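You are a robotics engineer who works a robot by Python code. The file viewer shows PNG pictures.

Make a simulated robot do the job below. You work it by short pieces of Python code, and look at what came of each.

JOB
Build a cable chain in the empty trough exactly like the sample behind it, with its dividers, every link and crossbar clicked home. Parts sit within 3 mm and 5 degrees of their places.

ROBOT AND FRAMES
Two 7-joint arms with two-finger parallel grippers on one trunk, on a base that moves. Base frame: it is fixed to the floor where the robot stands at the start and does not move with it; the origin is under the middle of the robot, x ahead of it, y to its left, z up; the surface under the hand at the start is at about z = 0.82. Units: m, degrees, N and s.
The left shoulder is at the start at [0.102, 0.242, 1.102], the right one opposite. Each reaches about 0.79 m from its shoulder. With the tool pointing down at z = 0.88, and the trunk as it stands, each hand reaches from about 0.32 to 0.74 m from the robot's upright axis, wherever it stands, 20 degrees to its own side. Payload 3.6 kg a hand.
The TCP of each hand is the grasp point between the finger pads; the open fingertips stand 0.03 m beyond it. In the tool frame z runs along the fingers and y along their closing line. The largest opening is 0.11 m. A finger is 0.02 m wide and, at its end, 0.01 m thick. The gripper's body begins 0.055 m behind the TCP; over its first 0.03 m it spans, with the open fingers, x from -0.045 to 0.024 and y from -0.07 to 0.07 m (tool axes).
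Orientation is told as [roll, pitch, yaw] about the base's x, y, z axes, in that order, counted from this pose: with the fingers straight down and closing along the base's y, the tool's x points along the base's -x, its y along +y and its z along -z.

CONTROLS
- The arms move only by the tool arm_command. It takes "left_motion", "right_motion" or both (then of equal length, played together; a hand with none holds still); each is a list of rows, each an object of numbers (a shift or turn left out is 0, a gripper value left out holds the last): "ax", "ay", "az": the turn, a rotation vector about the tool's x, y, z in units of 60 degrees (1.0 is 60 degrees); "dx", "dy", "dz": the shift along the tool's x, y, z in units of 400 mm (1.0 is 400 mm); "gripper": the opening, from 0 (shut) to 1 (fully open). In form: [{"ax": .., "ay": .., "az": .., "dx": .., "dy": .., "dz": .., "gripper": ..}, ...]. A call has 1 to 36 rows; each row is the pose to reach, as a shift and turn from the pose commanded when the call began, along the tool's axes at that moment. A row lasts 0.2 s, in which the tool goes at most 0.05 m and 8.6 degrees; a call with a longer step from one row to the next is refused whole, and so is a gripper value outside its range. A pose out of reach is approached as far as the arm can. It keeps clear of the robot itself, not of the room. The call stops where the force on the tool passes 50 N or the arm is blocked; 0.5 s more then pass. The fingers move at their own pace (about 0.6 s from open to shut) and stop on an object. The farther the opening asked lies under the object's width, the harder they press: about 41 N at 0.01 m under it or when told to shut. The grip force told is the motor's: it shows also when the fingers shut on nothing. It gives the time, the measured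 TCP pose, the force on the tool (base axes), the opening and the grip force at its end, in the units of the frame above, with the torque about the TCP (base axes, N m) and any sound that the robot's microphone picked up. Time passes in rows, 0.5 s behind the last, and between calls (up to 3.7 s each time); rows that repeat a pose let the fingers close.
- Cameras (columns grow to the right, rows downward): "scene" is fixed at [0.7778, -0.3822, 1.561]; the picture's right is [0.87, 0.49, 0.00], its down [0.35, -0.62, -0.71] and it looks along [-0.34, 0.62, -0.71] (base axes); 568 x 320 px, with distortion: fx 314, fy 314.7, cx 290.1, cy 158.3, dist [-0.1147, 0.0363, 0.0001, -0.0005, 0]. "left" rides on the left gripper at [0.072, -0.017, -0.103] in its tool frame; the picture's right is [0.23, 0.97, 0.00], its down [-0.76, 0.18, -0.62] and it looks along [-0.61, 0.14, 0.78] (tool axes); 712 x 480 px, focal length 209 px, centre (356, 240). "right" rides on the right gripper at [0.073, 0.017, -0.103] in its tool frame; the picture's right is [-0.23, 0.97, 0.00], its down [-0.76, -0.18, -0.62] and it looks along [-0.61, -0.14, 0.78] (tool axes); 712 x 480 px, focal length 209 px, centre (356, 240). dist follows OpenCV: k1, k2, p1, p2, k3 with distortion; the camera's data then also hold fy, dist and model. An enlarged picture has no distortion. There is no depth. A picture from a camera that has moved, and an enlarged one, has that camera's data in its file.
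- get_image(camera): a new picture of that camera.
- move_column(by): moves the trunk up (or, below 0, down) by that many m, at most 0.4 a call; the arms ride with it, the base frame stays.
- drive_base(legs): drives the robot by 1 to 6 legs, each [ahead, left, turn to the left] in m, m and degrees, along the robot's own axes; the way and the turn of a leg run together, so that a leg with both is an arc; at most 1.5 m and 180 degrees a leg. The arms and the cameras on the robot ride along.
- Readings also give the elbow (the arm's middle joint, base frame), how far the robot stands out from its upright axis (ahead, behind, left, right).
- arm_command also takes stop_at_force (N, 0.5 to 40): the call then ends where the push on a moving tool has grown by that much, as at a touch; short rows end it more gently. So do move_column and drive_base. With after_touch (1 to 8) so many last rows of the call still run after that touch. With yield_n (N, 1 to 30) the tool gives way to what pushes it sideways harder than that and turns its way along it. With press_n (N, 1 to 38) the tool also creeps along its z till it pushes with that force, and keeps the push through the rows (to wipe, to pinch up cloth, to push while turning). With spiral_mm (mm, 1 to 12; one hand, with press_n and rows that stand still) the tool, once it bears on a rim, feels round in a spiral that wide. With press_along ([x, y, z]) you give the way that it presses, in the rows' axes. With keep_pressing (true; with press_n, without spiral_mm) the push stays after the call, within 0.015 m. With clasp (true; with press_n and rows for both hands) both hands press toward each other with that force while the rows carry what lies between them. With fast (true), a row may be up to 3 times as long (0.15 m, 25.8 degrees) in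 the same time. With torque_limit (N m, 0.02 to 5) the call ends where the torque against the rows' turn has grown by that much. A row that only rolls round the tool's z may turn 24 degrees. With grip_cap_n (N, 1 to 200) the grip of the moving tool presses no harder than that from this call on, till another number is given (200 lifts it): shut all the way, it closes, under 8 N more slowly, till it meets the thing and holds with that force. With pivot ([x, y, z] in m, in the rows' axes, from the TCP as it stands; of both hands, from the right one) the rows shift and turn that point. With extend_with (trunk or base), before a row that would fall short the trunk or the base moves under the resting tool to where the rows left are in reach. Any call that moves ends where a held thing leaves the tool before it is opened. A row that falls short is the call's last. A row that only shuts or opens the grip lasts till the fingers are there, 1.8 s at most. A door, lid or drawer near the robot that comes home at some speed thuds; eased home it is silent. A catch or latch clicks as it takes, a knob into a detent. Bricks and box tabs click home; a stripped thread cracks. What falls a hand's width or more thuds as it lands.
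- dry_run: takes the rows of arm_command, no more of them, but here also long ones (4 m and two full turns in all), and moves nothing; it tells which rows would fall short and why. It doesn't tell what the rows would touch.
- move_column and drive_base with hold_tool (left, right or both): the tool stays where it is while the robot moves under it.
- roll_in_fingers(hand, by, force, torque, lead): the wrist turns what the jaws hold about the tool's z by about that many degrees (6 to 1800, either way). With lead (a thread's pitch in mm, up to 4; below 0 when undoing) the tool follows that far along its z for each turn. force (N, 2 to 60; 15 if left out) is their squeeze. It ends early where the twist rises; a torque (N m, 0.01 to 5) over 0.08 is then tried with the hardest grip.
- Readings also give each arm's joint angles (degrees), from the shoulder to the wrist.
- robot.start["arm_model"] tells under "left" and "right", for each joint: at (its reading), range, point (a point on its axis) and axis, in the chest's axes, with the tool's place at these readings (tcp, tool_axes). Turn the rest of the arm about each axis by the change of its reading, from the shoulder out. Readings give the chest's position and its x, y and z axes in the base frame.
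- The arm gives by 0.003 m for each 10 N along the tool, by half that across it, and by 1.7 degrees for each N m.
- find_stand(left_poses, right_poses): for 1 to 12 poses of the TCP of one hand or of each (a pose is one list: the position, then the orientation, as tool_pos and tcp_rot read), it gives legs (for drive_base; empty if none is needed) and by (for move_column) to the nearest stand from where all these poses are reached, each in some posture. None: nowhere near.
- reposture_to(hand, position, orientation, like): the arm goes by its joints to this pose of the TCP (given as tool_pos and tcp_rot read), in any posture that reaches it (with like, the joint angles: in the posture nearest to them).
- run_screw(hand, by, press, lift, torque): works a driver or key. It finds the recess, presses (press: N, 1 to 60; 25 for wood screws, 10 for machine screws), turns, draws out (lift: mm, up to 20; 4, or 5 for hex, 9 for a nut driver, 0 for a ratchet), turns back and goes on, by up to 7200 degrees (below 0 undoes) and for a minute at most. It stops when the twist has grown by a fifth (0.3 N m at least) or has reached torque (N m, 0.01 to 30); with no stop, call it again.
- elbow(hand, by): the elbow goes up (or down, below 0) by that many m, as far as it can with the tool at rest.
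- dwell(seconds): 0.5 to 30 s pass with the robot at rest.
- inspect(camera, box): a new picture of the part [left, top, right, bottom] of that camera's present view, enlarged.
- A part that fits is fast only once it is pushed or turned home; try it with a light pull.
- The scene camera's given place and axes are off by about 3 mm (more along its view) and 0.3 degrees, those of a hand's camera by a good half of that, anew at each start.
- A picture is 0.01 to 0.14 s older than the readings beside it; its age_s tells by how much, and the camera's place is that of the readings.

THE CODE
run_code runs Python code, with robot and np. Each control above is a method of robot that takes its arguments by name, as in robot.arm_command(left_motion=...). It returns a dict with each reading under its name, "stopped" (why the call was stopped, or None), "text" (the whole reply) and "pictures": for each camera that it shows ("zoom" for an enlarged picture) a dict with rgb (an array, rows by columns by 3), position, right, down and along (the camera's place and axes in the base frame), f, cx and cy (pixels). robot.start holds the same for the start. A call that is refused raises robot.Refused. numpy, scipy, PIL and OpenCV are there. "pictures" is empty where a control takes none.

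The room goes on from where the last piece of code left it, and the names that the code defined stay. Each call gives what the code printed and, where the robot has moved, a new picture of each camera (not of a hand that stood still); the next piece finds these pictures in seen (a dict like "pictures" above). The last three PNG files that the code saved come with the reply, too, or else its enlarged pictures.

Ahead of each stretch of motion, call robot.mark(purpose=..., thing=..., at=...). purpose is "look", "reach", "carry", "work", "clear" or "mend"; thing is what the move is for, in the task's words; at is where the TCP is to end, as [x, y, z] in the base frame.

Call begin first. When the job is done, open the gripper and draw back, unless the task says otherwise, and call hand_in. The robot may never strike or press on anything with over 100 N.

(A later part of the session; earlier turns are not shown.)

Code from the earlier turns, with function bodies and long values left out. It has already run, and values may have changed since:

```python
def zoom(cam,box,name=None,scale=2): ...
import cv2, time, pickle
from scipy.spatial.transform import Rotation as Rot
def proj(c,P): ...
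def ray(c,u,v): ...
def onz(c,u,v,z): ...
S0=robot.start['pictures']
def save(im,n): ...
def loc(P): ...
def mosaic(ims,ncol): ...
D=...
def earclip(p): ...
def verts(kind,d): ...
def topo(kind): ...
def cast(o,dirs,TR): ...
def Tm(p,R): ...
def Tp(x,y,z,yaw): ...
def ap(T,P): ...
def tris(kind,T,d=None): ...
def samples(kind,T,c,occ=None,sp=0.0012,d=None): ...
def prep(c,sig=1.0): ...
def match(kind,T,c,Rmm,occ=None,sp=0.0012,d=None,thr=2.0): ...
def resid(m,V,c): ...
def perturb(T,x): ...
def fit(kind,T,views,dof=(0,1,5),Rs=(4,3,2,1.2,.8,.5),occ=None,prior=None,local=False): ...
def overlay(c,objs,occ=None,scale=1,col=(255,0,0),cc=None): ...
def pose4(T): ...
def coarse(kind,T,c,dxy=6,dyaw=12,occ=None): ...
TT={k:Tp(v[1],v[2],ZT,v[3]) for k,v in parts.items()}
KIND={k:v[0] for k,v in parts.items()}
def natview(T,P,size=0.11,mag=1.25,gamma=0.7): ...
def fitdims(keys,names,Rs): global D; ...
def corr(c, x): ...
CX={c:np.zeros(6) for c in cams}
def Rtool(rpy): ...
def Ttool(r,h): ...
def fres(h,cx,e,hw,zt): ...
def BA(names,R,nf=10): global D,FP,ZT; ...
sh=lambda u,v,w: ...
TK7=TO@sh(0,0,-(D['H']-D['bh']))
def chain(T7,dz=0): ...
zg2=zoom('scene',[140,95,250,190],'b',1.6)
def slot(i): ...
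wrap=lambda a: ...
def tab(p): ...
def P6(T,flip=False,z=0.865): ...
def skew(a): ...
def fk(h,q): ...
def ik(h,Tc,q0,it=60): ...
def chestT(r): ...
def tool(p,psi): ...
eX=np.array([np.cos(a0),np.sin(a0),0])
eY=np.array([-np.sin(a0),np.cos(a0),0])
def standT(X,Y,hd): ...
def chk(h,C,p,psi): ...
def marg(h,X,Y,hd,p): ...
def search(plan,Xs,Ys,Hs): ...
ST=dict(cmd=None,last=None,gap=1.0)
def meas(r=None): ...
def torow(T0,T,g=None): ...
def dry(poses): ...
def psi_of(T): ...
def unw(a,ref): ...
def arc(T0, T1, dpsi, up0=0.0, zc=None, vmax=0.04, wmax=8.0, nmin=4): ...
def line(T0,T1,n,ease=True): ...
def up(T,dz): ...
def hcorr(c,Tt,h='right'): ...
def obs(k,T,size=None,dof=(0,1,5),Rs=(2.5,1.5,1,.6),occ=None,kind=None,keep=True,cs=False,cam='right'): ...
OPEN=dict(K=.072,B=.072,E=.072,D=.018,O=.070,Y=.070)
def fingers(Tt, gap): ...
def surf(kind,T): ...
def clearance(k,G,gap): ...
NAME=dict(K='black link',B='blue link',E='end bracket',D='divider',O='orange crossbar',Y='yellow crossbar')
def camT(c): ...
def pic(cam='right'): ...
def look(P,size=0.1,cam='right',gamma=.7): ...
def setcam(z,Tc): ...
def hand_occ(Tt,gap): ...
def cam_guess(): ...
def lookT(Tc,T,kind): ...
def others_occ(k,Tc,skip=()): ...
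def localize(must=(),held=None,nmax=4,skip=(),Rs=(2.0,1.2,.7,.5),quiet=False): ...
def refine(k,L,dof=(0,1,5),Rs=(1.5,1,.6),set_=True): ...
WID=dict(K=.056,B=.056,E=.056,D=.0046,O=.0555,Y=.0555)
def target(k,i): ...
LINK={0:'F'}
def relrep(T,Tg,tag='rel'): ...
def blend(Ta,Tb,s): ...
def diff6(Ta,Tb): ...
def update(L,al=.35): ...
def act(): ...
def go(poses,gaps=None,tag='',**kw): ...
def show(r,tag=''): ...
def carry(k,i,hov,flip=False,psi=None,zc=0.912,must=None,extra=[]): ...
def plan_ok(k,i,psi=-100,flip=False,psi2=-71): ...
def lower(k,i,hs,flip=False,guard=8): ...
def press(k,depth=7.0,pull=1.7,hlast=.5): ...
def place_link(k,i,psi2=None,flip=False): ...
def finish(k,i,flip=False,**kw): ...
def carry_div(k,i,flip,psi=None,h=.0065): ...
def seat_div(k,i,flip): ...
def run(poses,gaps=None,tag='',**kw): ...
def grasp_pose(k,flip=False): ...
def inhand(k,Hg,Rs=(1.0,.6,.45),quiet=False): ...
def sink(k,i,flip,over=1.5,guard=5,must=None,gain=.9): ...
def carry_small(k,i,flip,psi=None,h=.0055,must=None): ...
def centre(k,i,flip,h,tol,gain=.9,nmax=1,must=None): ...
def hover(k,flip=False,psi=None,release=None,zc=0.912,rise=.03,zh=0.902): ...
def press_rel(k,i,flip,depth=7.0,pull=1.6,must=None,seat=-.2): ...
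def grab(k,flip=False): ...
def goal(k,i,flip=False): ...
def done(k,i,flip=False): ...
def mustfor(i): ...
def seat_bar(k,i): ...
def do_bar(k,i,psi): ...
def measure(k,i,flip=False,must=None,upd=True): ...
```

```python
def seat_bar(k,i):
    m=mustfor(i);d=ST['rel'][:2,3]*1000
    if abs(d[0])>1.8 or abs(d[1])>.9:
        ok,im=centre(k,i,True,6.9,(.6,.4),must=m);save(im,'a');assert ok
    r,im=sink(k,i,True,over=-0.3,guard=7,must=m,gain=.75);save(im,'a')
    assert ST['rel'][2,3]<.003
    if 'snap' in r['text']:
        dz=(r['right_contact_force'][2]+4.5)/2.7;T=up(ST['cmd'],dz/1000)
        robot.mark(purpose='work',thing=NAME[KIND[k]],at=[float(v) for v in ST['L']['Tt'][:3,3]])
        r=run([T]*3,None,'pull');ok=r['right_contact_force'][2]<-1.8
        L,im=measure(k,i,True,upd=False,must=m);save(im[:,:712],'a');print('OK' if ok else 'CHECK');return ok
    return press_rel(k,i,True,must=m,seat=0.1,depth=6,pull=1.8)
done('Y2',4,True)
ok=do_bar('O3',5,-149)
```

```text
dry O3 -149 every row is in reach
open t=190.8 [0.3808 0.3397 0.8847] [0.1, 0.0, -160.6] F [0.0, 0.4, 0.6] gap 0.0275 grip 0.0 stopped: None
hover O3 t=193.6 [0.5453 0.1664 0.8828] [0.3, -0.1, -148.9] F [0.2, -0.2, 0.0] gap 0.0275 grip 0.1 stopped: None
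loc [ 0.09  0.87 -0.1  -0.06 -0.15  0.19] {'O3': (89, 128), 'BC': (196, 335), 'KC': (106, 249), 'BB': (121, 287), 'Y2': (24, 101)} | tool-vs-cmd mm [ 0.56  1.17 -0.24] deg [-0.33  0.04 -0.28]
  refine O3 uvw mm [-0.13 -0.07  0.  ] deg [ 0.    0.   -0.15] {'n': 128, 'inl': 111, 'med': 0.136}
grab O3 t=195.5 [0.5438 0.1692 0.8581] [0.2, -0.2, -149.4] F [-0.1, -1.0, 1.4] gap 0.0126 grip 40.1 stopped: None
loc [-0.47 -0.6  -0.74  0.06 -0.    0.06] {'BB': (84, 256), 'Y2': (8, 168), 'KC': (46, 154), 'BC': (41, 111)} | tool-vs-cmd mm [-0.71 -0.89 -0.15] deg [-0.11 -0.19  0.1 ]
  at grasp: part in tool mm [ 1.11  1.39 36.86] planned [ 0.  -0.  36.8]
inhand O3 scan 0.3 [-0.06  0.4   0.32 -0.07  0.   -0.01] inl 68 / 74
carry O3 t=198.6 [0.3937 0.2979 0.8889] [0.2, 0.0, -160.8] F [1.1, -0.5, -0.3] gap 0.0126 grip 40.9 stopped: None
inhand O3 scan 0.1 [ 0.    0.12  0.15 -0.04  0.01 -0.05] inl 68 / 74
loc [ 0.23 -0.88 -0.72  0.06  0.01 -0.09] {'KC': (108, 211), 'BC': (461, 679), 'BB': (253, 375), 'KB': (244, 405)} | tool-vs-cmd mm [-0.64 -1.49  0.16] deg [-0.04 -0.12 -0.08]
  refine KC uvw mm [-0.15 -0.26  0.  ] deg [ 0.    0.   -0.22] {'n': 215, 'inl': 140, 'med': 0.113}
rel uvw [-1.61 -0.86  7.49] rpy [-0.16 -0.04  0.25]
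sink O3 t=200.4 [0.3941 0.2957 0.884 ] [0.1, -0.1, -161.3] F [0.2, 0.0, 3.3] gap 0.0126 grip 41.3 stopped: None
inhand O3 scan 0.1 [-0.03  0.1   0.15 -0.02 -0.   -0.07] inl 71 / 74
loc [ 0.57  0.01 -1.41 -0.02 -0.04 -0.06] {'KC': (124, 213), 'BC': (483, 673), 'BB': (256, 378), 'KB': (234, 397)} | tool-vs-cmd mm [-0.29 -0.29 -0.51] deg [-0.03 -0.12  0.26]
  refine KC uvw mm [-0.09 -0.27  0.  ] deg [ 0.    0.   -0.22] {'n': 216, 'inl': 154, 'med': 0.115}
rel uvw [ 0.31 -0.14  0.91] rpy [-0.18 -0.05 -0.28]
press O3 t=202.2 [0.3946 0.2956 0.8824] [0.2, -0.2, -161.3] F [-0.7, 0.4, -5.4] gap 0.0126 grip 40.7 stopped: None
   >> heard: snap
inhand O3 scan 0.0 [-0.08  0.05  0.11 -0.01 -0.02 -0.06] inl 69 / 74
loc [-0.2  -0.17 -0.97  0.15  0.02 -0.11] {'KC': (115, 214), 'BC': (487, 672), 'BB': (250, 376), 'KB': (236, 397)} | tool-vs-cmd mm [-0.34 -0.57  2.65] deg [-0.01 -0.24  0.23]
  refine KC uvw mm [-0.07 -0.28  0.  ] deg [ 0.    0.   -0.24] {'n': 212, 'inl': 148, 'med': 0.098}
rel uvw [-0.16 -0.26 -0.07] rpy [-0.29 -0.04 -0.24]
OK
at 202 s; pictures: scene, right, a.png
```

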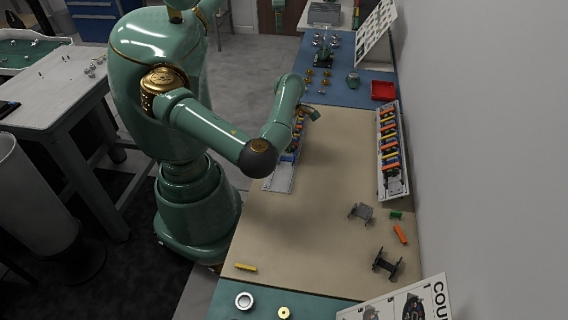

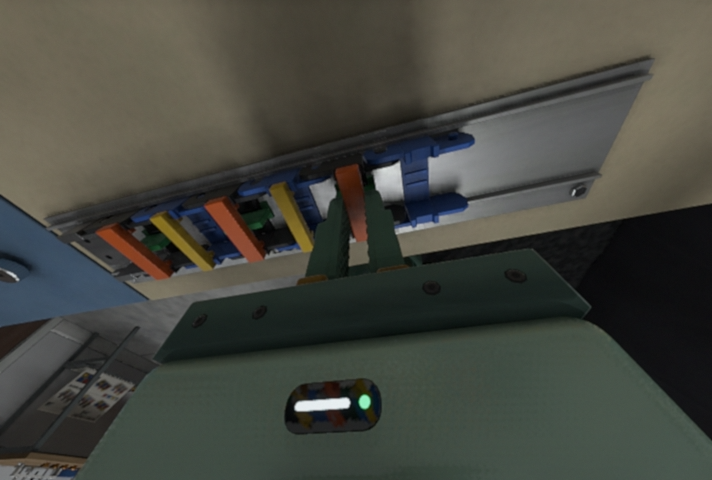

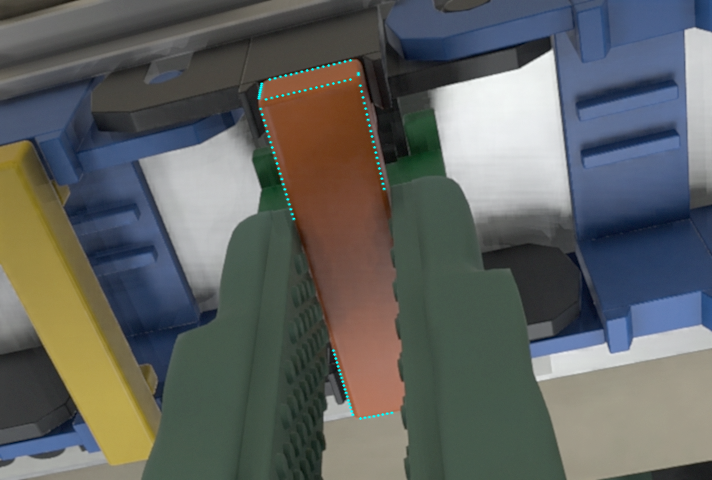

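```python
done('O3',5,True)
ok=do_bar('Y3',6,-164)
```

```text
dry Y3 -164 every row is in reach
open t=203.2 [0.3948 0.2958 0.8829] [0.2, -0.2, -161.3] F [0.1, -0.1, 0.3] gap 0.0238 grip 0.1 stopped: None
hover Y3 t=206.9 [ 0.5112 -0.1315  0.8824] [0.0, 0.1, -163.6] F [-0.1, -0.4, 0.0] gap 0.0238 grip 0.1 stopped: None
loc [ 0.05 -0.82 -0.65 -0.01 -0.    0.19] {'Y3': (131, 140)} | tool-vs-cmd mm [-0.92  0.53 -0.19] deg [ 0.02  0.1  -0.16]
  refine Y3 uvw mm [-0.01  0.01  0.  ] deg [ 0.    0.   -0.19] {'n': 138, 'inl': 124, 'med': 0.088}
grab Y3 t=208.8 [ 0.5116 -0.1313  0.8577] [0.0, -0.1, -164.0] F [-0.3, -0.5, -0.7] gap 0.0088 grip 40.6 stopped: None
loc [0. 0. 0. 0. 0. 0.] {} | tool-vs-cmd mm [-0.07 -0.57 -0.75] deg [ 0.01 -0.12  0.21]
  at grasp: part in tool mm [-0.29  0.84 37.48] planned [ 0.   0.  36.8]
inhand Y3 scan -0.7 [-0.04 -0.64  0.29 -0.06 -0.04 -0.1 ] inl 71 / 93
carry Y3 t=212.9 [0.4108 0.254  0.8892] [-0.3, -0.1, -160.9] F [-0.2, 0.5, 0.0] gap 0.0088 grip 41.1 stopped: None
inhand Y3 scan 0.2 [ 0.05  0.15  0.26 -0.08 -0.02 -0.11] inl 75 / 92
loc [-0.01 -0.7  -0.74 -0.06  0.03 -0.23] {'KC': (166, 297), 'BC': (194, 300), 'BB': (345, 517), 'KB': (200, 366)} | tool-vs-cmd mm [0.48 0.35 0.09] deg [ 0.23 -0.22  0.34]
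  refine BC uvw mm [-0.04  0.09  0.  ] deg [0.   0.   0.16] {'n': 301, 'inl': 209, 'med': 0.113}
rel uvw [0.21 0.57 7.67] rpy [-0.31  0.21 -0.6 ]
sink Y3 t=214.7 [0.4106 0.2526 0.883 ] [-0.1, -0.1, -160.6] F [-0.4, -0.6, 2.6] gap 0.0088 grip 40.7 stopped: None
inhand Y3 scan 0.2 [-0.    0.09  0.3  -0.09 -0.03 -0.13] inl 79 / 92
loc [ 0.05  0.49 -0.43  0.02  0.07 -0.14] {'KC': (163, 291), 'BC': (176, 281), 'BB': (360, 516), 'KB': (187, 362)} | tool-vs-cmd mm [ 0.39 -0.28 -0.55] deg [ 0.12 -0.15  0.23]
  refine BC uvw mm [-0.01  0.12  0.  ] deg [0.   0.   0.15] {'n': 282, 'inl': 197, 'med': 0.112}
rel uvw [-0.45  0.18  0.95] rpy [-0.32  0.17 -0.14]
press Y3 t=216.4 [0.4103 0.2524 0.883 ] [0.1, 0.0, -160.6] F [-0.8, 1.0, -3.7] gap 0.0088 grip 40.9 stopped: None
   >> heard: snap
inhand Y3 scan 0.2 [-0.    0.09  0.29 -0.08 -0.03 -0.12] inl 78 / 92
loc [-0.65  0.03 -0.92  0.13  0.13 -0.13] {'KC': (157, 290), 'BC': (192, 283), 'BB': (338, 516), 'KB': (189, 362)} | tool-vs-cmd mm [ 0.22 -0.11  2.18] deg [-0.   -0.12  0.19]
  refine BC uvw mm [-0.01  0.09  0.  ] deg [0.   0.   0.13] {'n': 286, 'inl': 201, 'med': 0.121}
rel uvw [ 0.01 -0.09  0.12] rpy [-0.28  0.05 -0.07]
OK
at 216 s; pictures: scene, right, a.png
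```

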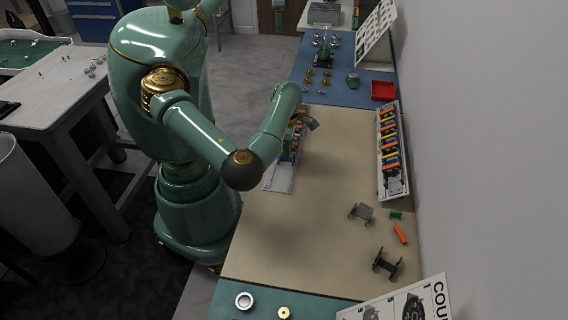

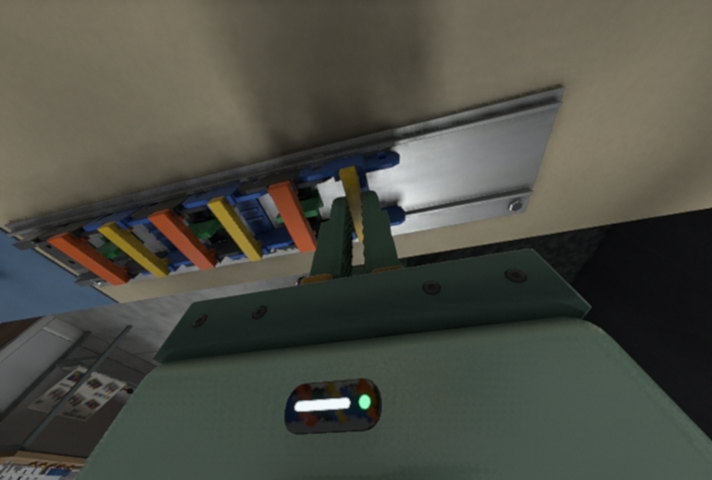

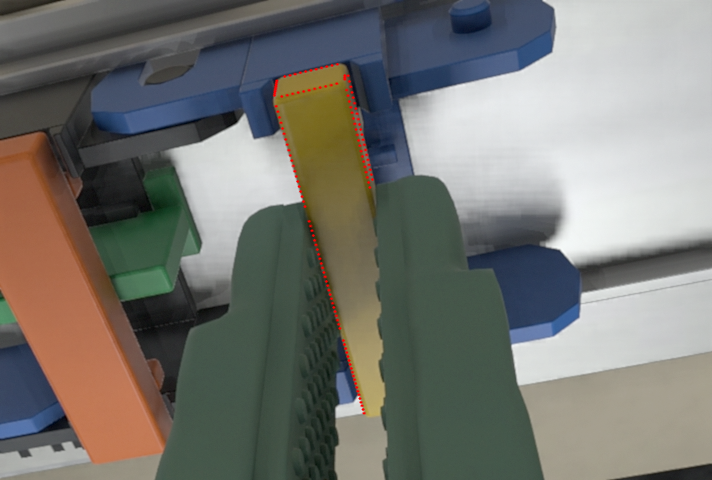

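```python
done('Y3',6,True)
Tt0=Ttool(robot.start,'right');c=corr(zg2,CX['s']);im=cv2.resize(c['rgb'],None,fx=2.4,fy=2.4,interpolation=cv2.INTER_CUBIC)
def drawbox(im,c,T,x,y,z,col,s):
    P=np.array([(a,b,d) for a in x for b in y for d in z]);q=(proj(c,ap(T,P))+.5)*s
    for i in range(8):
        for j in range(i):
            if bin(i^j).count('1')==1: cv2.line(im,tuple(map(int,q[i])),tuple(map(int,q[j])),col,1,cv2.LINE_AA)
drawbox(im,c,Tt0,(-.027,.027),(-.062,.062),(-.072,-.112),(255,0,0),2.4)
drawbox(im,c,Tt0,(-.024,.024),(-.055,.055),(-.055,-.072),(255,255,0),2.4)
save(im[100:700,300:1050],'a')
cs=corr(S0['scene'],CX['s'])
z=corr(zoom('scene',[380,180,470,320]),CX['s']);im=cv2.resize(z['rgb'],None,fx=2,fy=2,interpolation=cv2.INTER_CUBIC)
for X in(.88,.89,.90):
    q=proj(z,np.array([X*eX+Y*eY+[0,0,.82] for Y in np.arange(-.3,.05,.02)]))*2
    for p in q: cv2.circle(im,(int(p[0]),int(p[1])),1,(255,0,0) if X!=.89 else (255,255,0),-1)
save(im,'b')
d=ray(cs,444,272)
for X in(.85,.88): 
    t_=(X-cs['position']@eX)/(d@eX);P=cs['position']+d*t_;print(P,tab(P))
print(tab(onz(cs,337,313,.82)))
```

```text
[ 0.9097 -0.0295  1.0185] [ 0.85   -0.3254]
[0.9259 0.0154 0.9498] [ 0.88   -0.2883]
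[ 0.6736 -0.3604]
at 216 s; pictures: a.png, b.png
```

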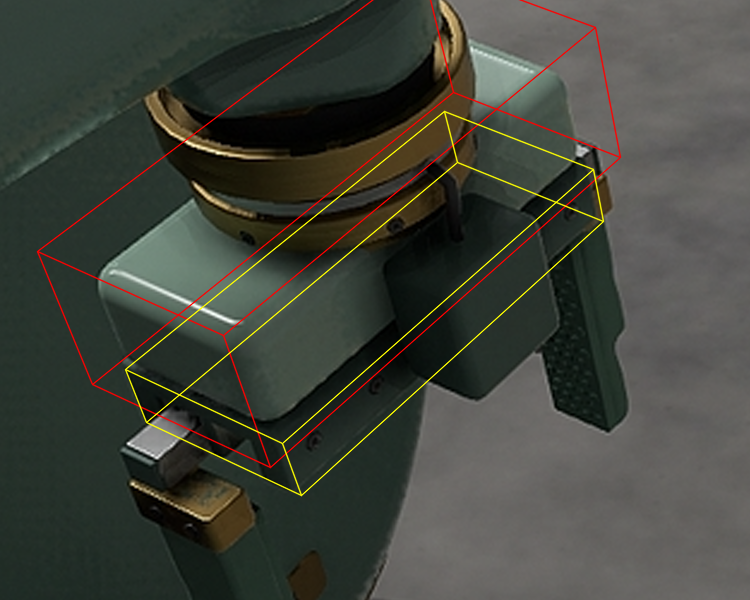

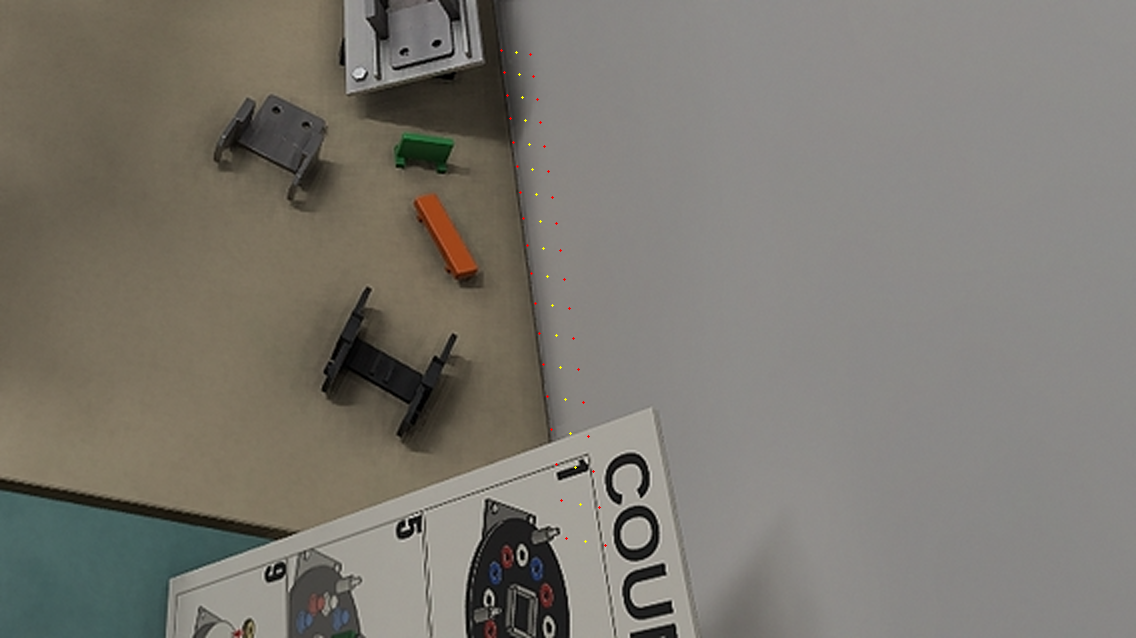

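```python
for X,Y in((.11,.0),(.12,.0),(.12,.03),(.13,.03),(.12,-.02)):
    print(X,Y,{k:round(marg('right',X,Y,33.7,(TT[k] if k in TT else slot(k))[:3,3])) for k in('KD','E','D4','O4',7,8)})
# sample as boxes in its own frame (refit with two far-apart bars for its tilt)
TSm=TK7.copy();TSm[:3,:3]=Rot.from_rotvec(TSm[:3,1]*np.radians(0.9)).as_matrix()@TSm[:3,:3];print(TSm,tab(TSm[:3,3]))
cs_=corr(zoom('scene',[365,165,425,210]),CX['s']);im=cv2.resize(cs_['rgb'],None,fx=1.5,fy=1.5,interpolation=cv2.INTER_CUBIC)
OB=[((-.094,.37),(-.040,.054),(-.004,.006)),((-.056,.34),(-.028,.028),(0,.034))]
for b in OB: drawbox(im,cs_,TSm,*b,(255,0,0),1.5)
save(im,'a')
def boxpts(x,y,z,n=5): return np.array([(a,b,c) for a in np.linspace(*x,n) for b in np.linspace(*y,n) for c in np.linspace(*z,n)])
def handpts(gap):
    o=[boxpts((-.020,.020),(-.057,.057),(-.112,-.055),7),boxpts((-.045,-.02),(-.022,.022),(-.108,-.058)),boxpts((.05,.095),(-.005,.04),(-.135,-.085))]
    a=np.arange(16)*np.pi/8;o+=[np.c_[.043*np.cos(a),.043*np.sin(a),np.full(16,z)] for z in(-.112,-.15,-.2)]
    for s in(1,-1): o+=[boxpts((-.011,.011),(s*gap/2,s*(gap/2+.0115)),(.008,.03),3),boxpts((-.016,.016),(s*gap/2,s*(gap/2+.017)),(-.055,.008))]
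    return np.concatenate(o)
def room(T,gap,held=None):
    P=handpts(gap)
    if held is not None: P=np.concatenate([P,ap(held[1],verts(KIND[held[0]],D))])
    P=ap(T,P);w=.88-(P@eX).max();Q=ap(np.linalg.inv(TSm),P);ds=[]
    for b in OB:
        lo=np.array([v[0] for v in b]);hi=np.array([v[1] for v in b]);ds.append(np.linalg.norm(np.maximum(np.maximum(lo-Q,Q-hi),0),axis=1).min())
    return np.array([w,min(ds),P[:,2].min()-.82])*1000
def lean(G,deg):
    p=ap(G,np.array([0,0,.027]));ax=G[:3,0]
    best=None
    for s in(1,-1):
        R=Rot.from_rotvec(ax*np.radians(deg)*s).as_matrix();T=Tm(p+R@(G[:3,3]-p),R@G[:3,:3])
        if best is None or T[:3,3]@eX<best[:3,3]@eX: best=T
    return best
print('KD',room(grasp_pose('KD'),.072));print('E',room(grasp_pose('E'),.072));print('D4',room(grasp_pose('D4',True),.014))
for d_ in(0,8,10,12): print('O4',d_,room(lean(grasp_pose('O4'),d_),.023),round(psi_of(grasp_pose('O4'))))
```

```text
0.11 0.0 {'KD': 26, 'E': 34, 'D4': 15, 'O4': 16, 7: 20, 8: 13}
0.12 0.0 {'KD': 28, 'E': 35, 'D4': 18, 'O4': 19, 7: 19, 8: 11}
0.12 0.03 {'KD': 28, 'E': 37, 'D4': 20, 'O4': 20, 7: 14, 8: 7}
0.13 0.03 {'KD': 30, 'E': 38, 'D4': 22, 'O4': 22, 7: 13, 8: 5}
0.12 -0.02 {'KD': 28, 'E': 34, 'D4': 17, 'O4': 18, 7: 18, 8: 15}
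[[-0.3329 -0.772  -0.5415  0.745 ]
 [ 0.9429 -0.2707 -0.1938  0.3203]
 [ 0.003  -0.5751  0.8181  0.8728]
 [ 0.      0.      0.      1.    ]] [0.8088 0.0591]
KD [ 15.3988 103.4509  11.0636]
E [101.4913  44.8543  11.0636]
D4 [18.4176  7.5316 14.0636]
O4 0 [-6.6679 39.1395  6.8636] -47
O4 8 [ 4.2784 45.0593  3.6918] -47
O4 10 [ 7.1489 47.1465  2.9153] -47
O4 12 [10.0661 49.4162  2.1472] -47
at 216 s; pictures: a.png
```

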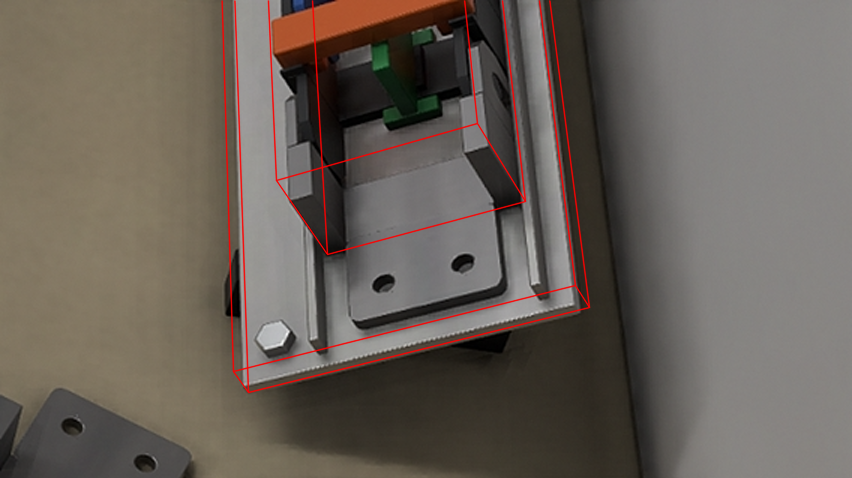

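```python
T0=ST['cmd'].copy()
robot.mark(purpose='clear',thing='yellow crossbar',at=[float(v) for v in up(T0,.045)[:3,3]])
r=run([T0,up(T0,.012),up(T0,.032),up(T0,.045)],[.024]*4,'clear');ST['held']=None
b=r['robot x, y, heading'];hd=np.radians(b[2]);dv=(0.115*eX+0.0*eY)[:2]-np.array(b[:2])
leg=[float(dv@[np.cos(hd),np.sin(hd)]),float(dv@[-np.sin(hd),np.cos(hd)]),0.0];print(leg)
robot.mark(purpose='reach',thing='black link',at=[float(v) for v in grasp_pose('KD')[:3,3]])
r=robot.drive_base(legs=[leg]);ST['last']=r;show(r,'drive');print(r['robot x, y, heading'],tab(r['robot x, y, heading']))
ST['cmd']=meas(r);ST['err']=np.zeros(6)
L=localize(must=['E'],nmax=4);ST['cmd']=blend(ST['cmd'],L['Tt'],.6)
save(np.zeros((8,8,3),np.uint8),'a')
```

```text
clear t=218.3 [0.4102 0.255  0.9295] [0.0, 0.0, -160.6] F [0.5, 0.9, -0.9] gap 0.0237 grip 0.1 stopped: None
[0.05669463677359016, -0.21412912932567627, 0.0]
drive t=220.0 [0.5749 0.108  0.929 ] [0.0, 0.0, -160.5] F [0.0, 0.4, -0.4] gap 0.0237 grip 0.0 stopped: None
[0.1114, 0.041, 33.5] [0.1187 0.0023]
loc [ 0.27 -0.55 -0.06 -0.02 -0.01 -0.02] {'E': (10, 65)} | tool-vs-cmd mm [-1.28  0.54 -0.26] deg [ 0.03 -0.06 -0.03]
at 220 s; pictures: scene, right, left, a.png
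```

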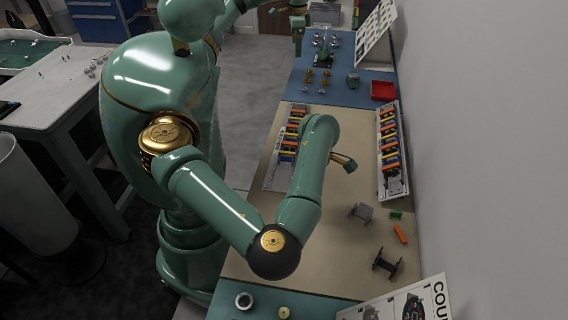

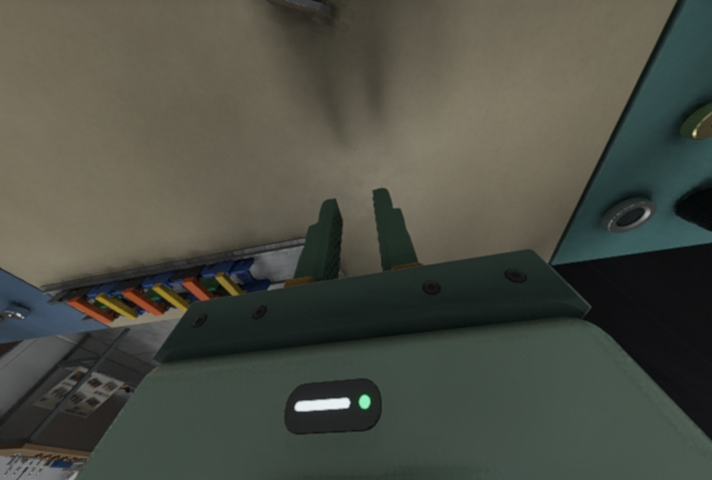

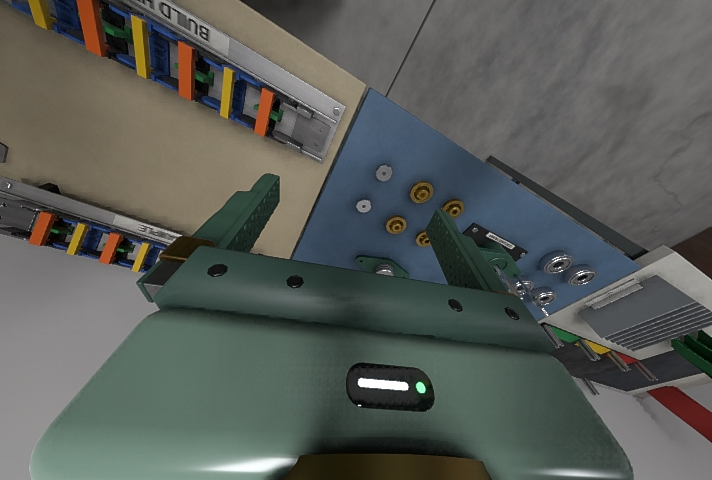

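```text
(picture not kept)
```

```python
print(ST['last']['right_elbow'],tab(ST['last']['right_elbow']))
G=grasp_pose('KD');H=G.copy();H[2,3]=.902
p=arc(ST['cmd'],up(H,.004),wrap(psi_of(H)-psi_of(ST['cmd'])),zc=.929);rm=np.array([room(T,.072) for T in p]);print(rm.min(0))
Hd=np.linalg.inv(G)@TT['KD'];S=up(slot(7)@np.linalg.inv(Hd),.033);p2=arc(G,S,wrap(psi_of(S)-psi_of(G)),up0=.03,zc=.912);print(np.array([room(T,.056,('KD',Hd)) for T in p2]).min(0))
assert rm[:,0].min()>12 and plan_ok('KD',7,psi=-95)
L,im=hover('KD',psi=-95,zc=.929);save(im,'a');print(ST['last']['right_elbow'],tab(ST['last']['right_elbow']))
```

```text
[0.6277, -0.1809, 1.0898] [ 0.534  -0.3762]
[ 15.3988 127.2395  56.    ]
[15.3988 87.6155 18.6462]
dry KD -95 every row is in reach
hover KD t=223.1 [0.8178 0.0555 0.901 ] [0.1, 0.1, -95.6] F [-0.4, 0.9, 0.4] gap 0.0723 grip 0.1 stopped: None
loc [ 0.95  0.89  0.3  -0.04  0.12  0.02] {'KD': (406, 545), 'E': (204, 436), 'O4': (46, 83)} | tool-vs-cmd mm [-0.14  1.99  0.48] deg [0.09 0.06 0.21]
  refine KD uvw mm [ 0.01 -0.03  0.  ] deg [ 0.    0.   -0.06] {'n': 545, 'inl': 419, 'med': 0.081}
[0.6294, -0.1702, 1.114] [ 0.5391 -0.3667]
at 223 s; pictures: scene, right, a.png
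```

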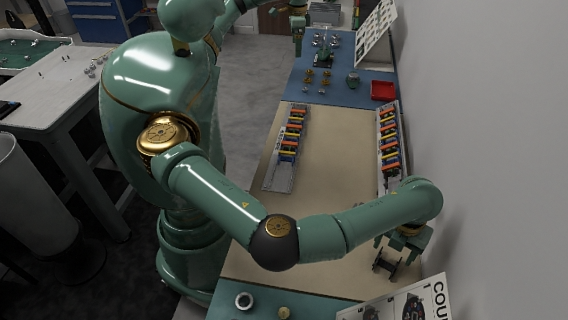

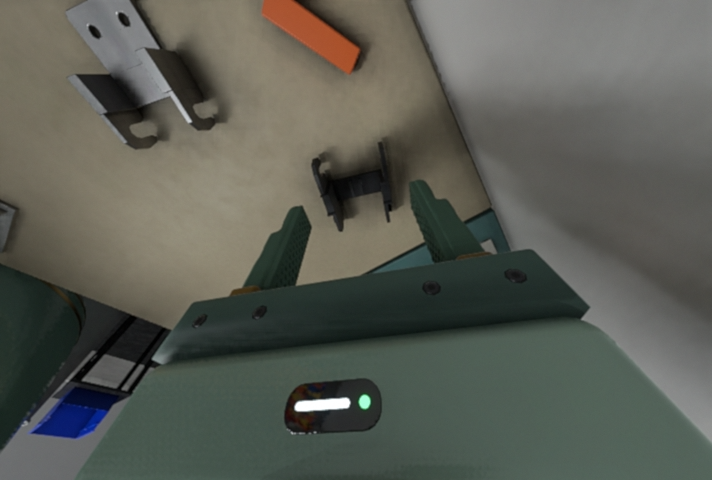

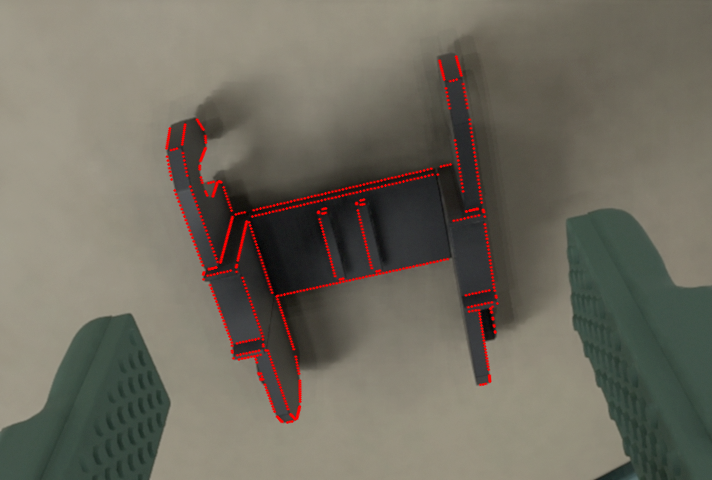

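```python
z=corr(zoom('scene',[350,160,470,290]),CX['s']);s=2;im=cv2.resize(z['rgb'],None,fx=s,fy=s,interpolation=cv2.INTER_CUBIC);im=(255*(im/255.)**.7).astype(np.uint8)
Tt=ST['L']['Tt'];q=ST['last']['right_joint angles'];Tq,ps,ax=fk('right',q);M_=Tt@np.linalg.inv(Tq);ps=ap(M_,ps);ax=ax@M_[:3,:3].T
W=ps[5];print(q,W,tab(W),'j6 axis (X,Y,z)',tab(ax[5]),ax[5][2],'j5 axis',tab(ax[4]),ax[4][2])
def circ(P,rad,col):
    p=proj(z,P)*s;R_=z['f']*rad/np.linalg.norm(P-z['position'])*s;cv2.circle(im,(int(p[0]),int(p[1])),int(R_),col,1,cv2.LINE_AA)
circ(W,.003,(255,0,0));circ(W,.045,(255,0,0))
for t_ in(-.03,.03): circ(W+ax[5]*t_,.003,(255,255,0) if t_<0 else (0,255,255))
circ(W-ax[5]*.03,.045,(255,255,0))
for P in ap(Tt,handpts(.072)[::3]):
    p=proj(z,P)*s;cv2.circle(im,(int(p[0]),int(p[1])),1,(255,0,255),-1)
save(im,'a')
```

```text
[101.2, 50.6, -93.0, 73.4, -122.1, 103.7, -60.5] [0.8181 0.0542 1.0915] [ 0.7908 -0.2163] j6 axis (X,Y,z) [-0.0734  0.8637] -0.4985858646684591 j5 axis [0.7932 0.6047] -0.07234535113867809
at 223 s; pictures: a.png
```

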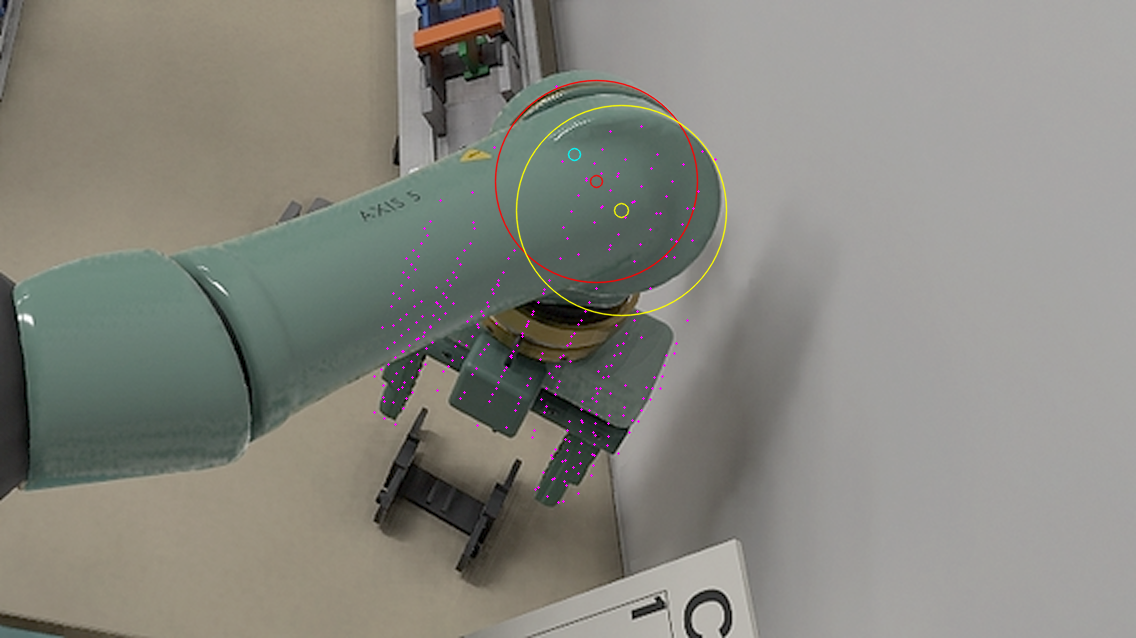

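```python
def carry_link(k,i,psi=None,h=.031):
    Tt=goal(k,i)@np.linalg.inv(ST['held'][1]);Hv=up(Tt,.040)
    a0=unw(psi_of(ST['cmd']),ST['psi']);a1=unw(psi_of(Hv),-100 if psi is None else psi);ST['psi']=a1
    path=arc(ST['cmd'],Hv,a1-a0,up0=.030,zc=max(.914,Hv[2,3]+.008))+[up(Tt,z) for z in(h+.003,h+.0008,h+.0002,h)]
    rm=np.array([room(T,.056,ST['held']) for T in path]).min(0);print('room',rm,len(path));assert rm[:2].min()>8 and len(path)<=36
    robot.mark(purpose='carry',thing=NAME[KIND[k]],at=[float(v) for v in Tt[:3,3]])
    ST['err']=np.zeros(6);r=run(path,None,'carry '+k);assert not r['stopped']
    return measure(k,i,must=[LINK[i-1],LINK[i-2]])
def lower_link(k,i,gain=.85):
    e=ST['rel'];h=e[2,3]*1000;T0=ST['cmd'].copy();dw=-(ST['goal'][:3,:2]@e[:2,3]*1000)*gain
    yaw=np.degrees(np.arctan2(e[1,0],e[0,0]));dy=-yaw*.8
    hs=[h-1,h-2.2,h-4,23,18,13,9,5.5,2.5,.8,.5]
    r=run([perturb(T0,[dw[0],dw[1],z-h,0,0,dy]) for z in hs],None,'lower '+k,stop_at_force=8)
    L,im=measure(k,i,upd=False,must=[LINK[i-1],LINK[i-2]]);return r,im
grab('KD');L,im=carry_link('KD',7);save(im,'a')
assert np.abs(ST['rel'][:2,3]).max()<.0022
r,im=lower_link('KD',7);save(im,'a')
assert ST['rel'][2,3]<.004
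ok=press_rel('KD',7,False,depth=7,pull=1.8,must=[LINK[6],LINK[5]],seat=0.1)
```

```text
grab KD t=225.1 [0.8156 0.0536 0.8618] [-0.1, -0.1, -95.1] F [-0.9, -0.3, 0.6] gap 0.0549 grip 39.9 stopped: None
loc [-0.87  0.31  0.05 -0.05 -0.07 -0.2 ] {'E': (98, 410)} | tool-vs-cmd mm [-2.04 -0.95 -0.68] deg [ 0.1 -0.1  0. ]
  at grasp: part in tool mm [-4.95  1.99 41.88] planned [-7.  0. 41.]
inhand KD scan 0.3 [ 0.76 -0.    1.14 -0.15 -0.07 -0.3 ] inl 438 / 587
room [16.2184 87.9655 18.8837] 18
carry KD t=228.8 [0.4233 0.2148 0.8951] [-0.3, 0.0, -70.5] F [-0.4, -0.8, 0.1] gap 0.0549 grip 41.3 stopped: None
inhand KD scan -0.1 [-0.06  0.01 -0.09 -0.02 -0.08 -0.02] inl 459 / 587
loc [-0.14  0.74 -0.24  0.06  0.01 -0.04] {'KC': (103, 183), 'BC': (244, 387), 'Y3': (123, 157), 'O3': (52, 67)} | tool-vs-cmd mm [-0.35  0.04  0.66] deg [ 0.16  0.14 -0.08]
  refine BC uvw mm [0.01 0.06 0.  ] deg [0.  0.  0.3] {'n': 380, 'inl': 265, 'med': 0.135}
rel uvw [-0.3   0.07 30.24] rpy [ 0.14 -0.22  0.05]
lower KD t=231.2 [0.4232 0.2138 0.8678] [-0.3, 0.0, -70.5] F [0.4, -0.2, 0.5] gap 0.0549 grip 41.3 stopped: None
inhand KD scan 0.0 [ 0.   -0.04 -0.01 -0.09 -0.03  0.02] inl 359 / 576
loc [-0.37  1.44  0.25  0.05  0.03  0.09] {'KC': (66, 166), 'BC': (295, 403), 'Y3': (130, 161), 'O3': (34, 97)} | tool-vs-cmd mm [ 0.01  0.02 -1.12] deg [ 0.11  0.08 -0.19]
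  refine BC uvw mm [0.03 0.03 0.  ] deg [0.   0.   0.16] {'n': 395, 'inl': 294, 'med': 0.114}
rel uvw [ 0.19 -0.04  2.04] rpy [ 0.05 -0.24  0.17]
press KD t=233.0 [0.4229 0.2156 0.866 ] [-0.3, -0.1, -70.5] F [1.0, 1.7, -0.5] gap 0.0549 grip 41.5 stopped: None
   >> heard: snap
inhand KD scan 0.0 [ 0.   -0.03  0.   -0.04  0.14 -0.  ] inl 336 / 574
loc [ 0.14  0.8  -0.73  0.1   0.    0.19] {'KC': (67, 166), 'BC': (287, 396), 'Y3': (128, 162), 'O3': (42, 93)} | tool-vs-cmd mm [-0.29  0.2   1.16] deg [ 0.08  0.02 -0.28]
  refine BC uvw mm [0.05 0.03 0.  ] deg [0.   0.   0.14] {'n': 397, 'inl': 298, 'med': 0.133}
rel uvw [-0.24 -0.25 -0.19] rpy [-0.02 -0.04  0.26]
CHECK
at 233 s; pictures: scene, right, a.png
```

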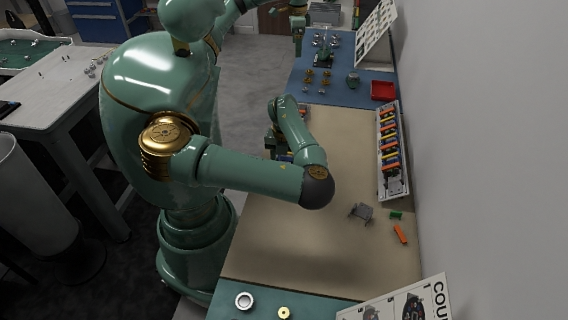

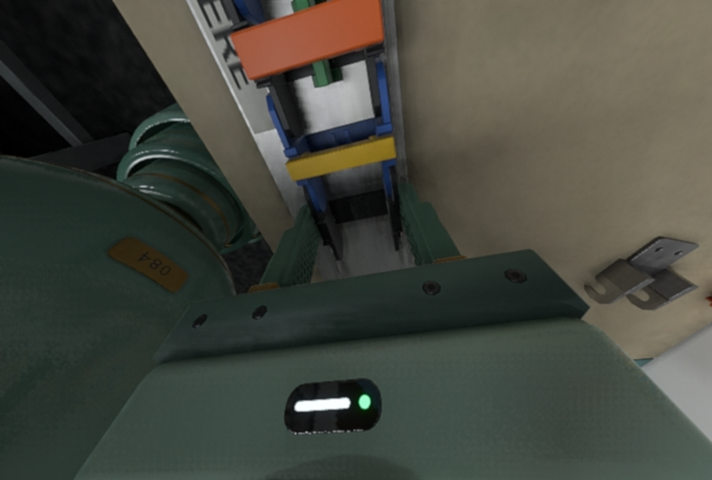

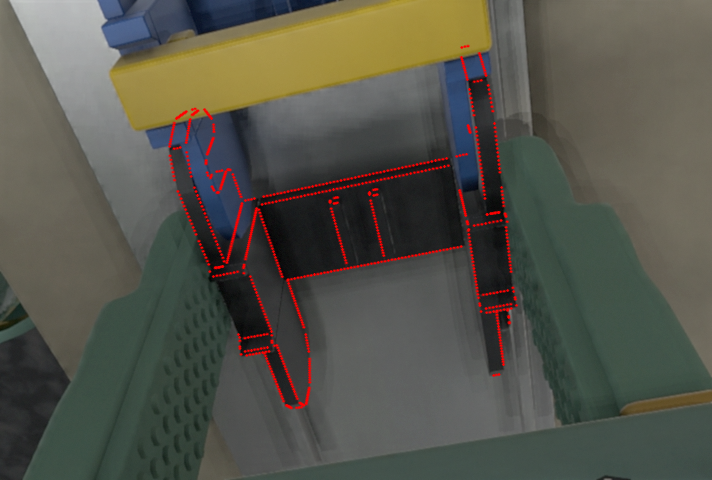

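```python
r=run([up(ST['cmd'],.0016)]*3,None,'pull');L,im=measure('KD',7,upd=False,must=[LINK[6],LINK[5]])
done('KD',7)
# plan the way to the divider beside the sample
OPEN['D']=.015
G=grasp_pose('D4',True);H=G.copy();H[2,3]=.892;print(round(psi_of(G)))
def via(Ts,psis,vmax=.04,wmax=8.):
    # smooth path through waypoints (positions by a spline, yaw interpolated)
    from scipy.interpolate import PchipInterpolator as PC
    P=np.array([T[:3,3] for T in Ts]);d=np.r_[0,np.cumsum(np.maximum(np.linalg.norm(np.diff(P,axis=0),axis=1)/vmax,np.abs(np.diff(psis))/wmax))]
    res=np.array([Rot.from_matrix(T[:3,:3]@Rtool([0,0,a]).T).as_rotvec() for T,a in zip(Ts,psis)])
    f=PC(d,np.c_[P,psis,res]);s=np.linspace(0,d[-1],600);Q=f(s)
    c=np.r_[0,np.cumsum(np.maximum(np.linalg.norm(np.diff(Q[:,:3],axis=0),axis=1)/vmax,np.abs(np.diff(Q[:,3]))/wmax))]
    n=int(np.ceil(c[-1]))+2;w=np.ones(n);w[0]=.5;w[-1]=.3;w[-2]=.7;tt=np.cumsum(w)/w.sum()*c[-1]
    return [Tm(q[:3],Rot.from_rotvec(q[4:]).as_matrix()@Rtool([0,0,q[3]])) for q in f(np.interp(tt,c,s))]
def TW(X,Y,z,psi): return tool(X*eX+Y*eY+[0,0,z],psi)
a0=unw(psi_of(ST['cmd']),-71);a1=psi_of(G)
pathD=via([ST['cmd'],up(ST['cmd'],.028),TW(.55,0.0,.914,-45),TW(.74,-.095,.912,14),TW(.805,-.082,.903,a1),up(H,.003)],[a0,a0,-45,14,a1,a1])+[up(H,.0007),H,H]
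print(len(pathD),np.array([room(T,.015 if i>8 else .072) for i,T in enumerate(pathD)]).round(0)[-9:].T)
print(dry(pathD+[G]))
save(np.zeros((8,8,3),np.uint8),'a')
```

```text
pull t=233.7 [0.4221 0.2148 0.8658] [-0.1, -0.2, -70.6] F [0.9, 0.5, -2.9] gap 0.0549 grip 41.4 stopped: None
inhand KD scan 0.0 [-0.01  0.04 -0.02  0.08 -0.04  0.  ] inl 345 / 583
loc [ 0.51  0.13 -0.59  0.12  0.03  0.23] {'KC': (80, 165), 'BC': (252, 391), 'Y3': (124, 162), 'O3': (60, 94)} | tool-vs-cmd mm [-0.24  0.22  2.57] deg [-0.08 -0.08 -0.35]
  refine BC uvw mm [-0.03  0.03  0.  ] deg [0.   0.   0.24] {'n': 396, 'inl': 284, 'med': 0.141}
rel uvw [-0.28 -0.34 -0.01] rpy [-0.09  0.02  0.33]
20
19 [[144. 114.  80.  44.  24.  18.  18.  18.  18.]
 [ 73.  58.  51.  35.  16.   7.   7.   7.   7.]
 [ 63.  62.  61.  57.  50.  45.  43.  42.  42.]]
every row is in reach
at 234 s; pictures: scene, a.png
```

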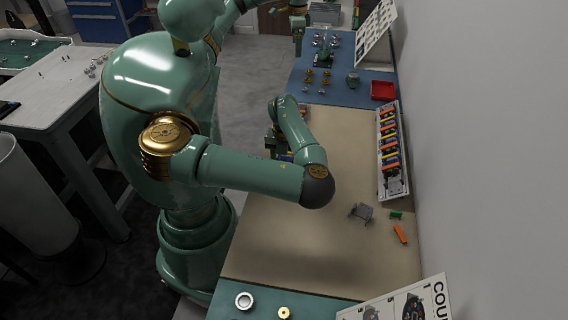

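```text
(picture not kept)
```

```python
Hs=Tm(-.003*eY,np.eye(3))@H
pathD=via([ST['cmd'],up(ST['cmd'],.028),TW(.55,0.0,.914,-45),TW(.74,-.095,.912,14),TW(.805,-.084,.903,a1),up(Hs,.003)],[a0,a0,-45,14,a1,a1])+[up(Hs,.0007),Hs,Hs]
robot.mark(purpose='clear',thing='black link',at=[float(v) for v in up(ST['cmd'],.03)[:3,3]])
r=run([ST['cmd']],[.070],'open');ST['held']=None
robot.mark(purpose='reach',thing='divider',at=[float(v) for v in G[:3,3]])
n=len(pathD);gaps=[.070+(.015-.070)*np.clip((i-2)/7,0,1) for i in range(n)]
ST['err']=np.zeros(6);r=run(pathD,gaps,'hover D4',);ST['psi']=a1
L=localize(must=['D4'],nmax=4);update(L);T,im=refine('D4',L);print(room(L['Tt'],.015));save(im,'a')
```

```text
open t=234.3 [0.4217 0.2161 0.867 ] [-0.1, -0.2, -70.6] F [0.7, 0.2, -0.8] gap 0.0701 grip 0.1 stopped: None
hover D4 t=238.6 [0.7956 0.2007 0.8935] [0.0, 0.0, 19.7] F [0.3, -0.1, 0.9] gap 0.0147 grip 0.1 stopped: None
loc [-0.02  1.08 -0.49 -0.03  0.13  0.15] {'D4': (110, 122), 'E': (108, 162), 'O4': (150, 186)} | tool-vs-cmd mm [-1.21 -0.45 -0.41] deg [ 0.03  0.17 -0.17]
  refine D4 uvw mm [-0.  -0.1  0. ] deg [0.   0.   0.05] {'n': 122, 'inl': 104, 'med': 0.06}
[16.8283 10.4399 42.3637]
at 239 s; pictures: scene, right, a.png
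```

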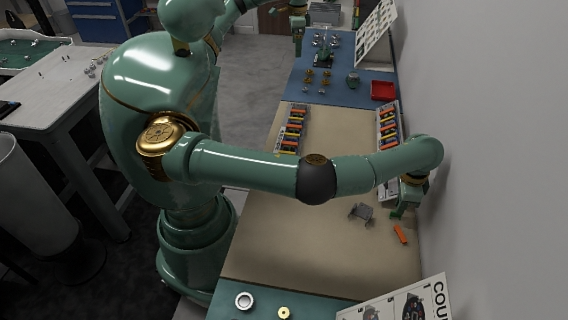

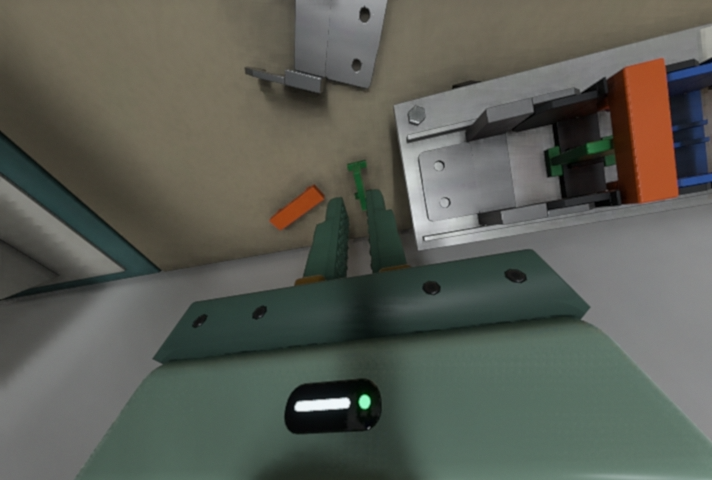

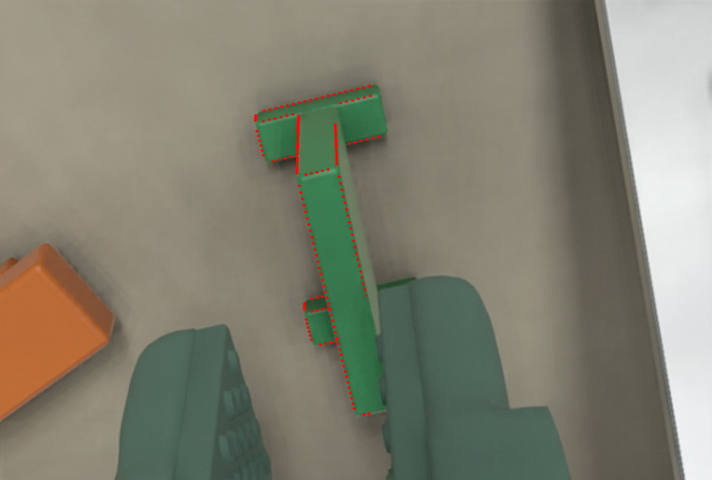

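```python
grab('D4',True)
def carry_via(k,i,flip,ways,psis,h,must=None):
    ST['Hg']=ST['held'][1].copy();Tt=goal(k,i,flip)@np.linalg.inv(ST['held'][1]);div=KIND[k]=='D'
    Hv=up(Tt,.036 if div else .018);a0=unw(psi_of(ST['cmd']),ST['psi']);a1=unw(psi_of(Hv),psis[-1]);ST['psi']=a1
    path=via([ST['cmd']]+ways+[Hv],[a0]+psis+[a1])+[up(Tt,z) for z in((.027,.018,.011) if div else (.012,))+(h+.0015,h+.0004,h+.0001,h,h)]
    rm=np.array([room(T,WID[KIND[k]],ST['held']) for T in path]);print('room',rm[:6].round(0).T,rm.min(0),len(path));assert rm[:,:2].min()>5 and len(path)<=36
    t=dry(path);assert t.startswith('every row'),t
    robot.mark(purpose='carry',thing=NAME[KIND[k]],at=[float(v) for v in Tt[:3,3]])
    ST['err']=np.zeros(6);r=run(path,None,'carry '+k);assert not r['stopped']
    return measure(k,i,flip,must=must)
a0=psi_of(ST['cmd'])
L,im=carry_via('D4',7,True,[TW(.813,-.070,.888,a0),TW(.775,-.090,.914,a0-3),TW(.60,-.02,.918,-40),TW(.485,.052,.915,-68)],[a0,a0-3,-40,-68],.006,must=['KD','BC']);save(im,'a')
```

```text
grab D4 t=241.1 [0.7923 0.205  0.864 ] [0.0, 0.0, 19.7] F [0.4, 0.2, 0.5] gap 0.0039 grip 41.1 stopped: None
loc [ 0.61  0.6  -0.31 -0.02  0.11 -0.07] {'E': (117, 192), 'O4': (167, 186)} | tool-vs-cmd mm [-1.35 -0.07  0.6 ] deg [0.05 0.2  0.06]
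  at grasp: part in tool mm [ 0.62 -0.1  43.25] planned [-0.  0. 44.]
inhand D4 scan 1.1 [-1.07  0.15 -0.03 -0.02 -0.    0.01] inl 93 / 97
room [[ 21.  40.  71.  97. 118. 137.]
 [ 14.  33.  45.  45.  51.  63.]
 [ 19.  43.  51.  53.  53.  54.]] [20.5275 14.1601 10.    ] 24
carry D4 t=246.7 [0.4252 0.2086 0.8732] [0.1, -0.4, -71.1] F [-0.4, -0.1, -0.1] gap 0.0039 grip 40.6 stopped: None
inhand D4 scan 0.2 [ 0.04  0.02  0.08  0.   -0.    0.05] inl 73 / 97
loc [ 0.03  0.68 -0.23  0.1   0.11 -0.16] {'KD': (176, 250), 'BC': (233, 312), 'Y3': (128, 156), 'KC': (50, 174)} | tool-vs-cmd mm [ 0.02 -0.17  0.97] deg [ 0.05 -0.21  0.29]
  refine KD uvw mm [-0.16 -0.08  0.  ] deg [0.  0.  0.2] {'n': 252, 'inl': 194, 'med': 0.092}
rel uvw [ 0.02 -0.26  5.1 ] rpy [-0.05 -0.21 -0.44]
at 247 s; pictures: scene, right, a.png
```

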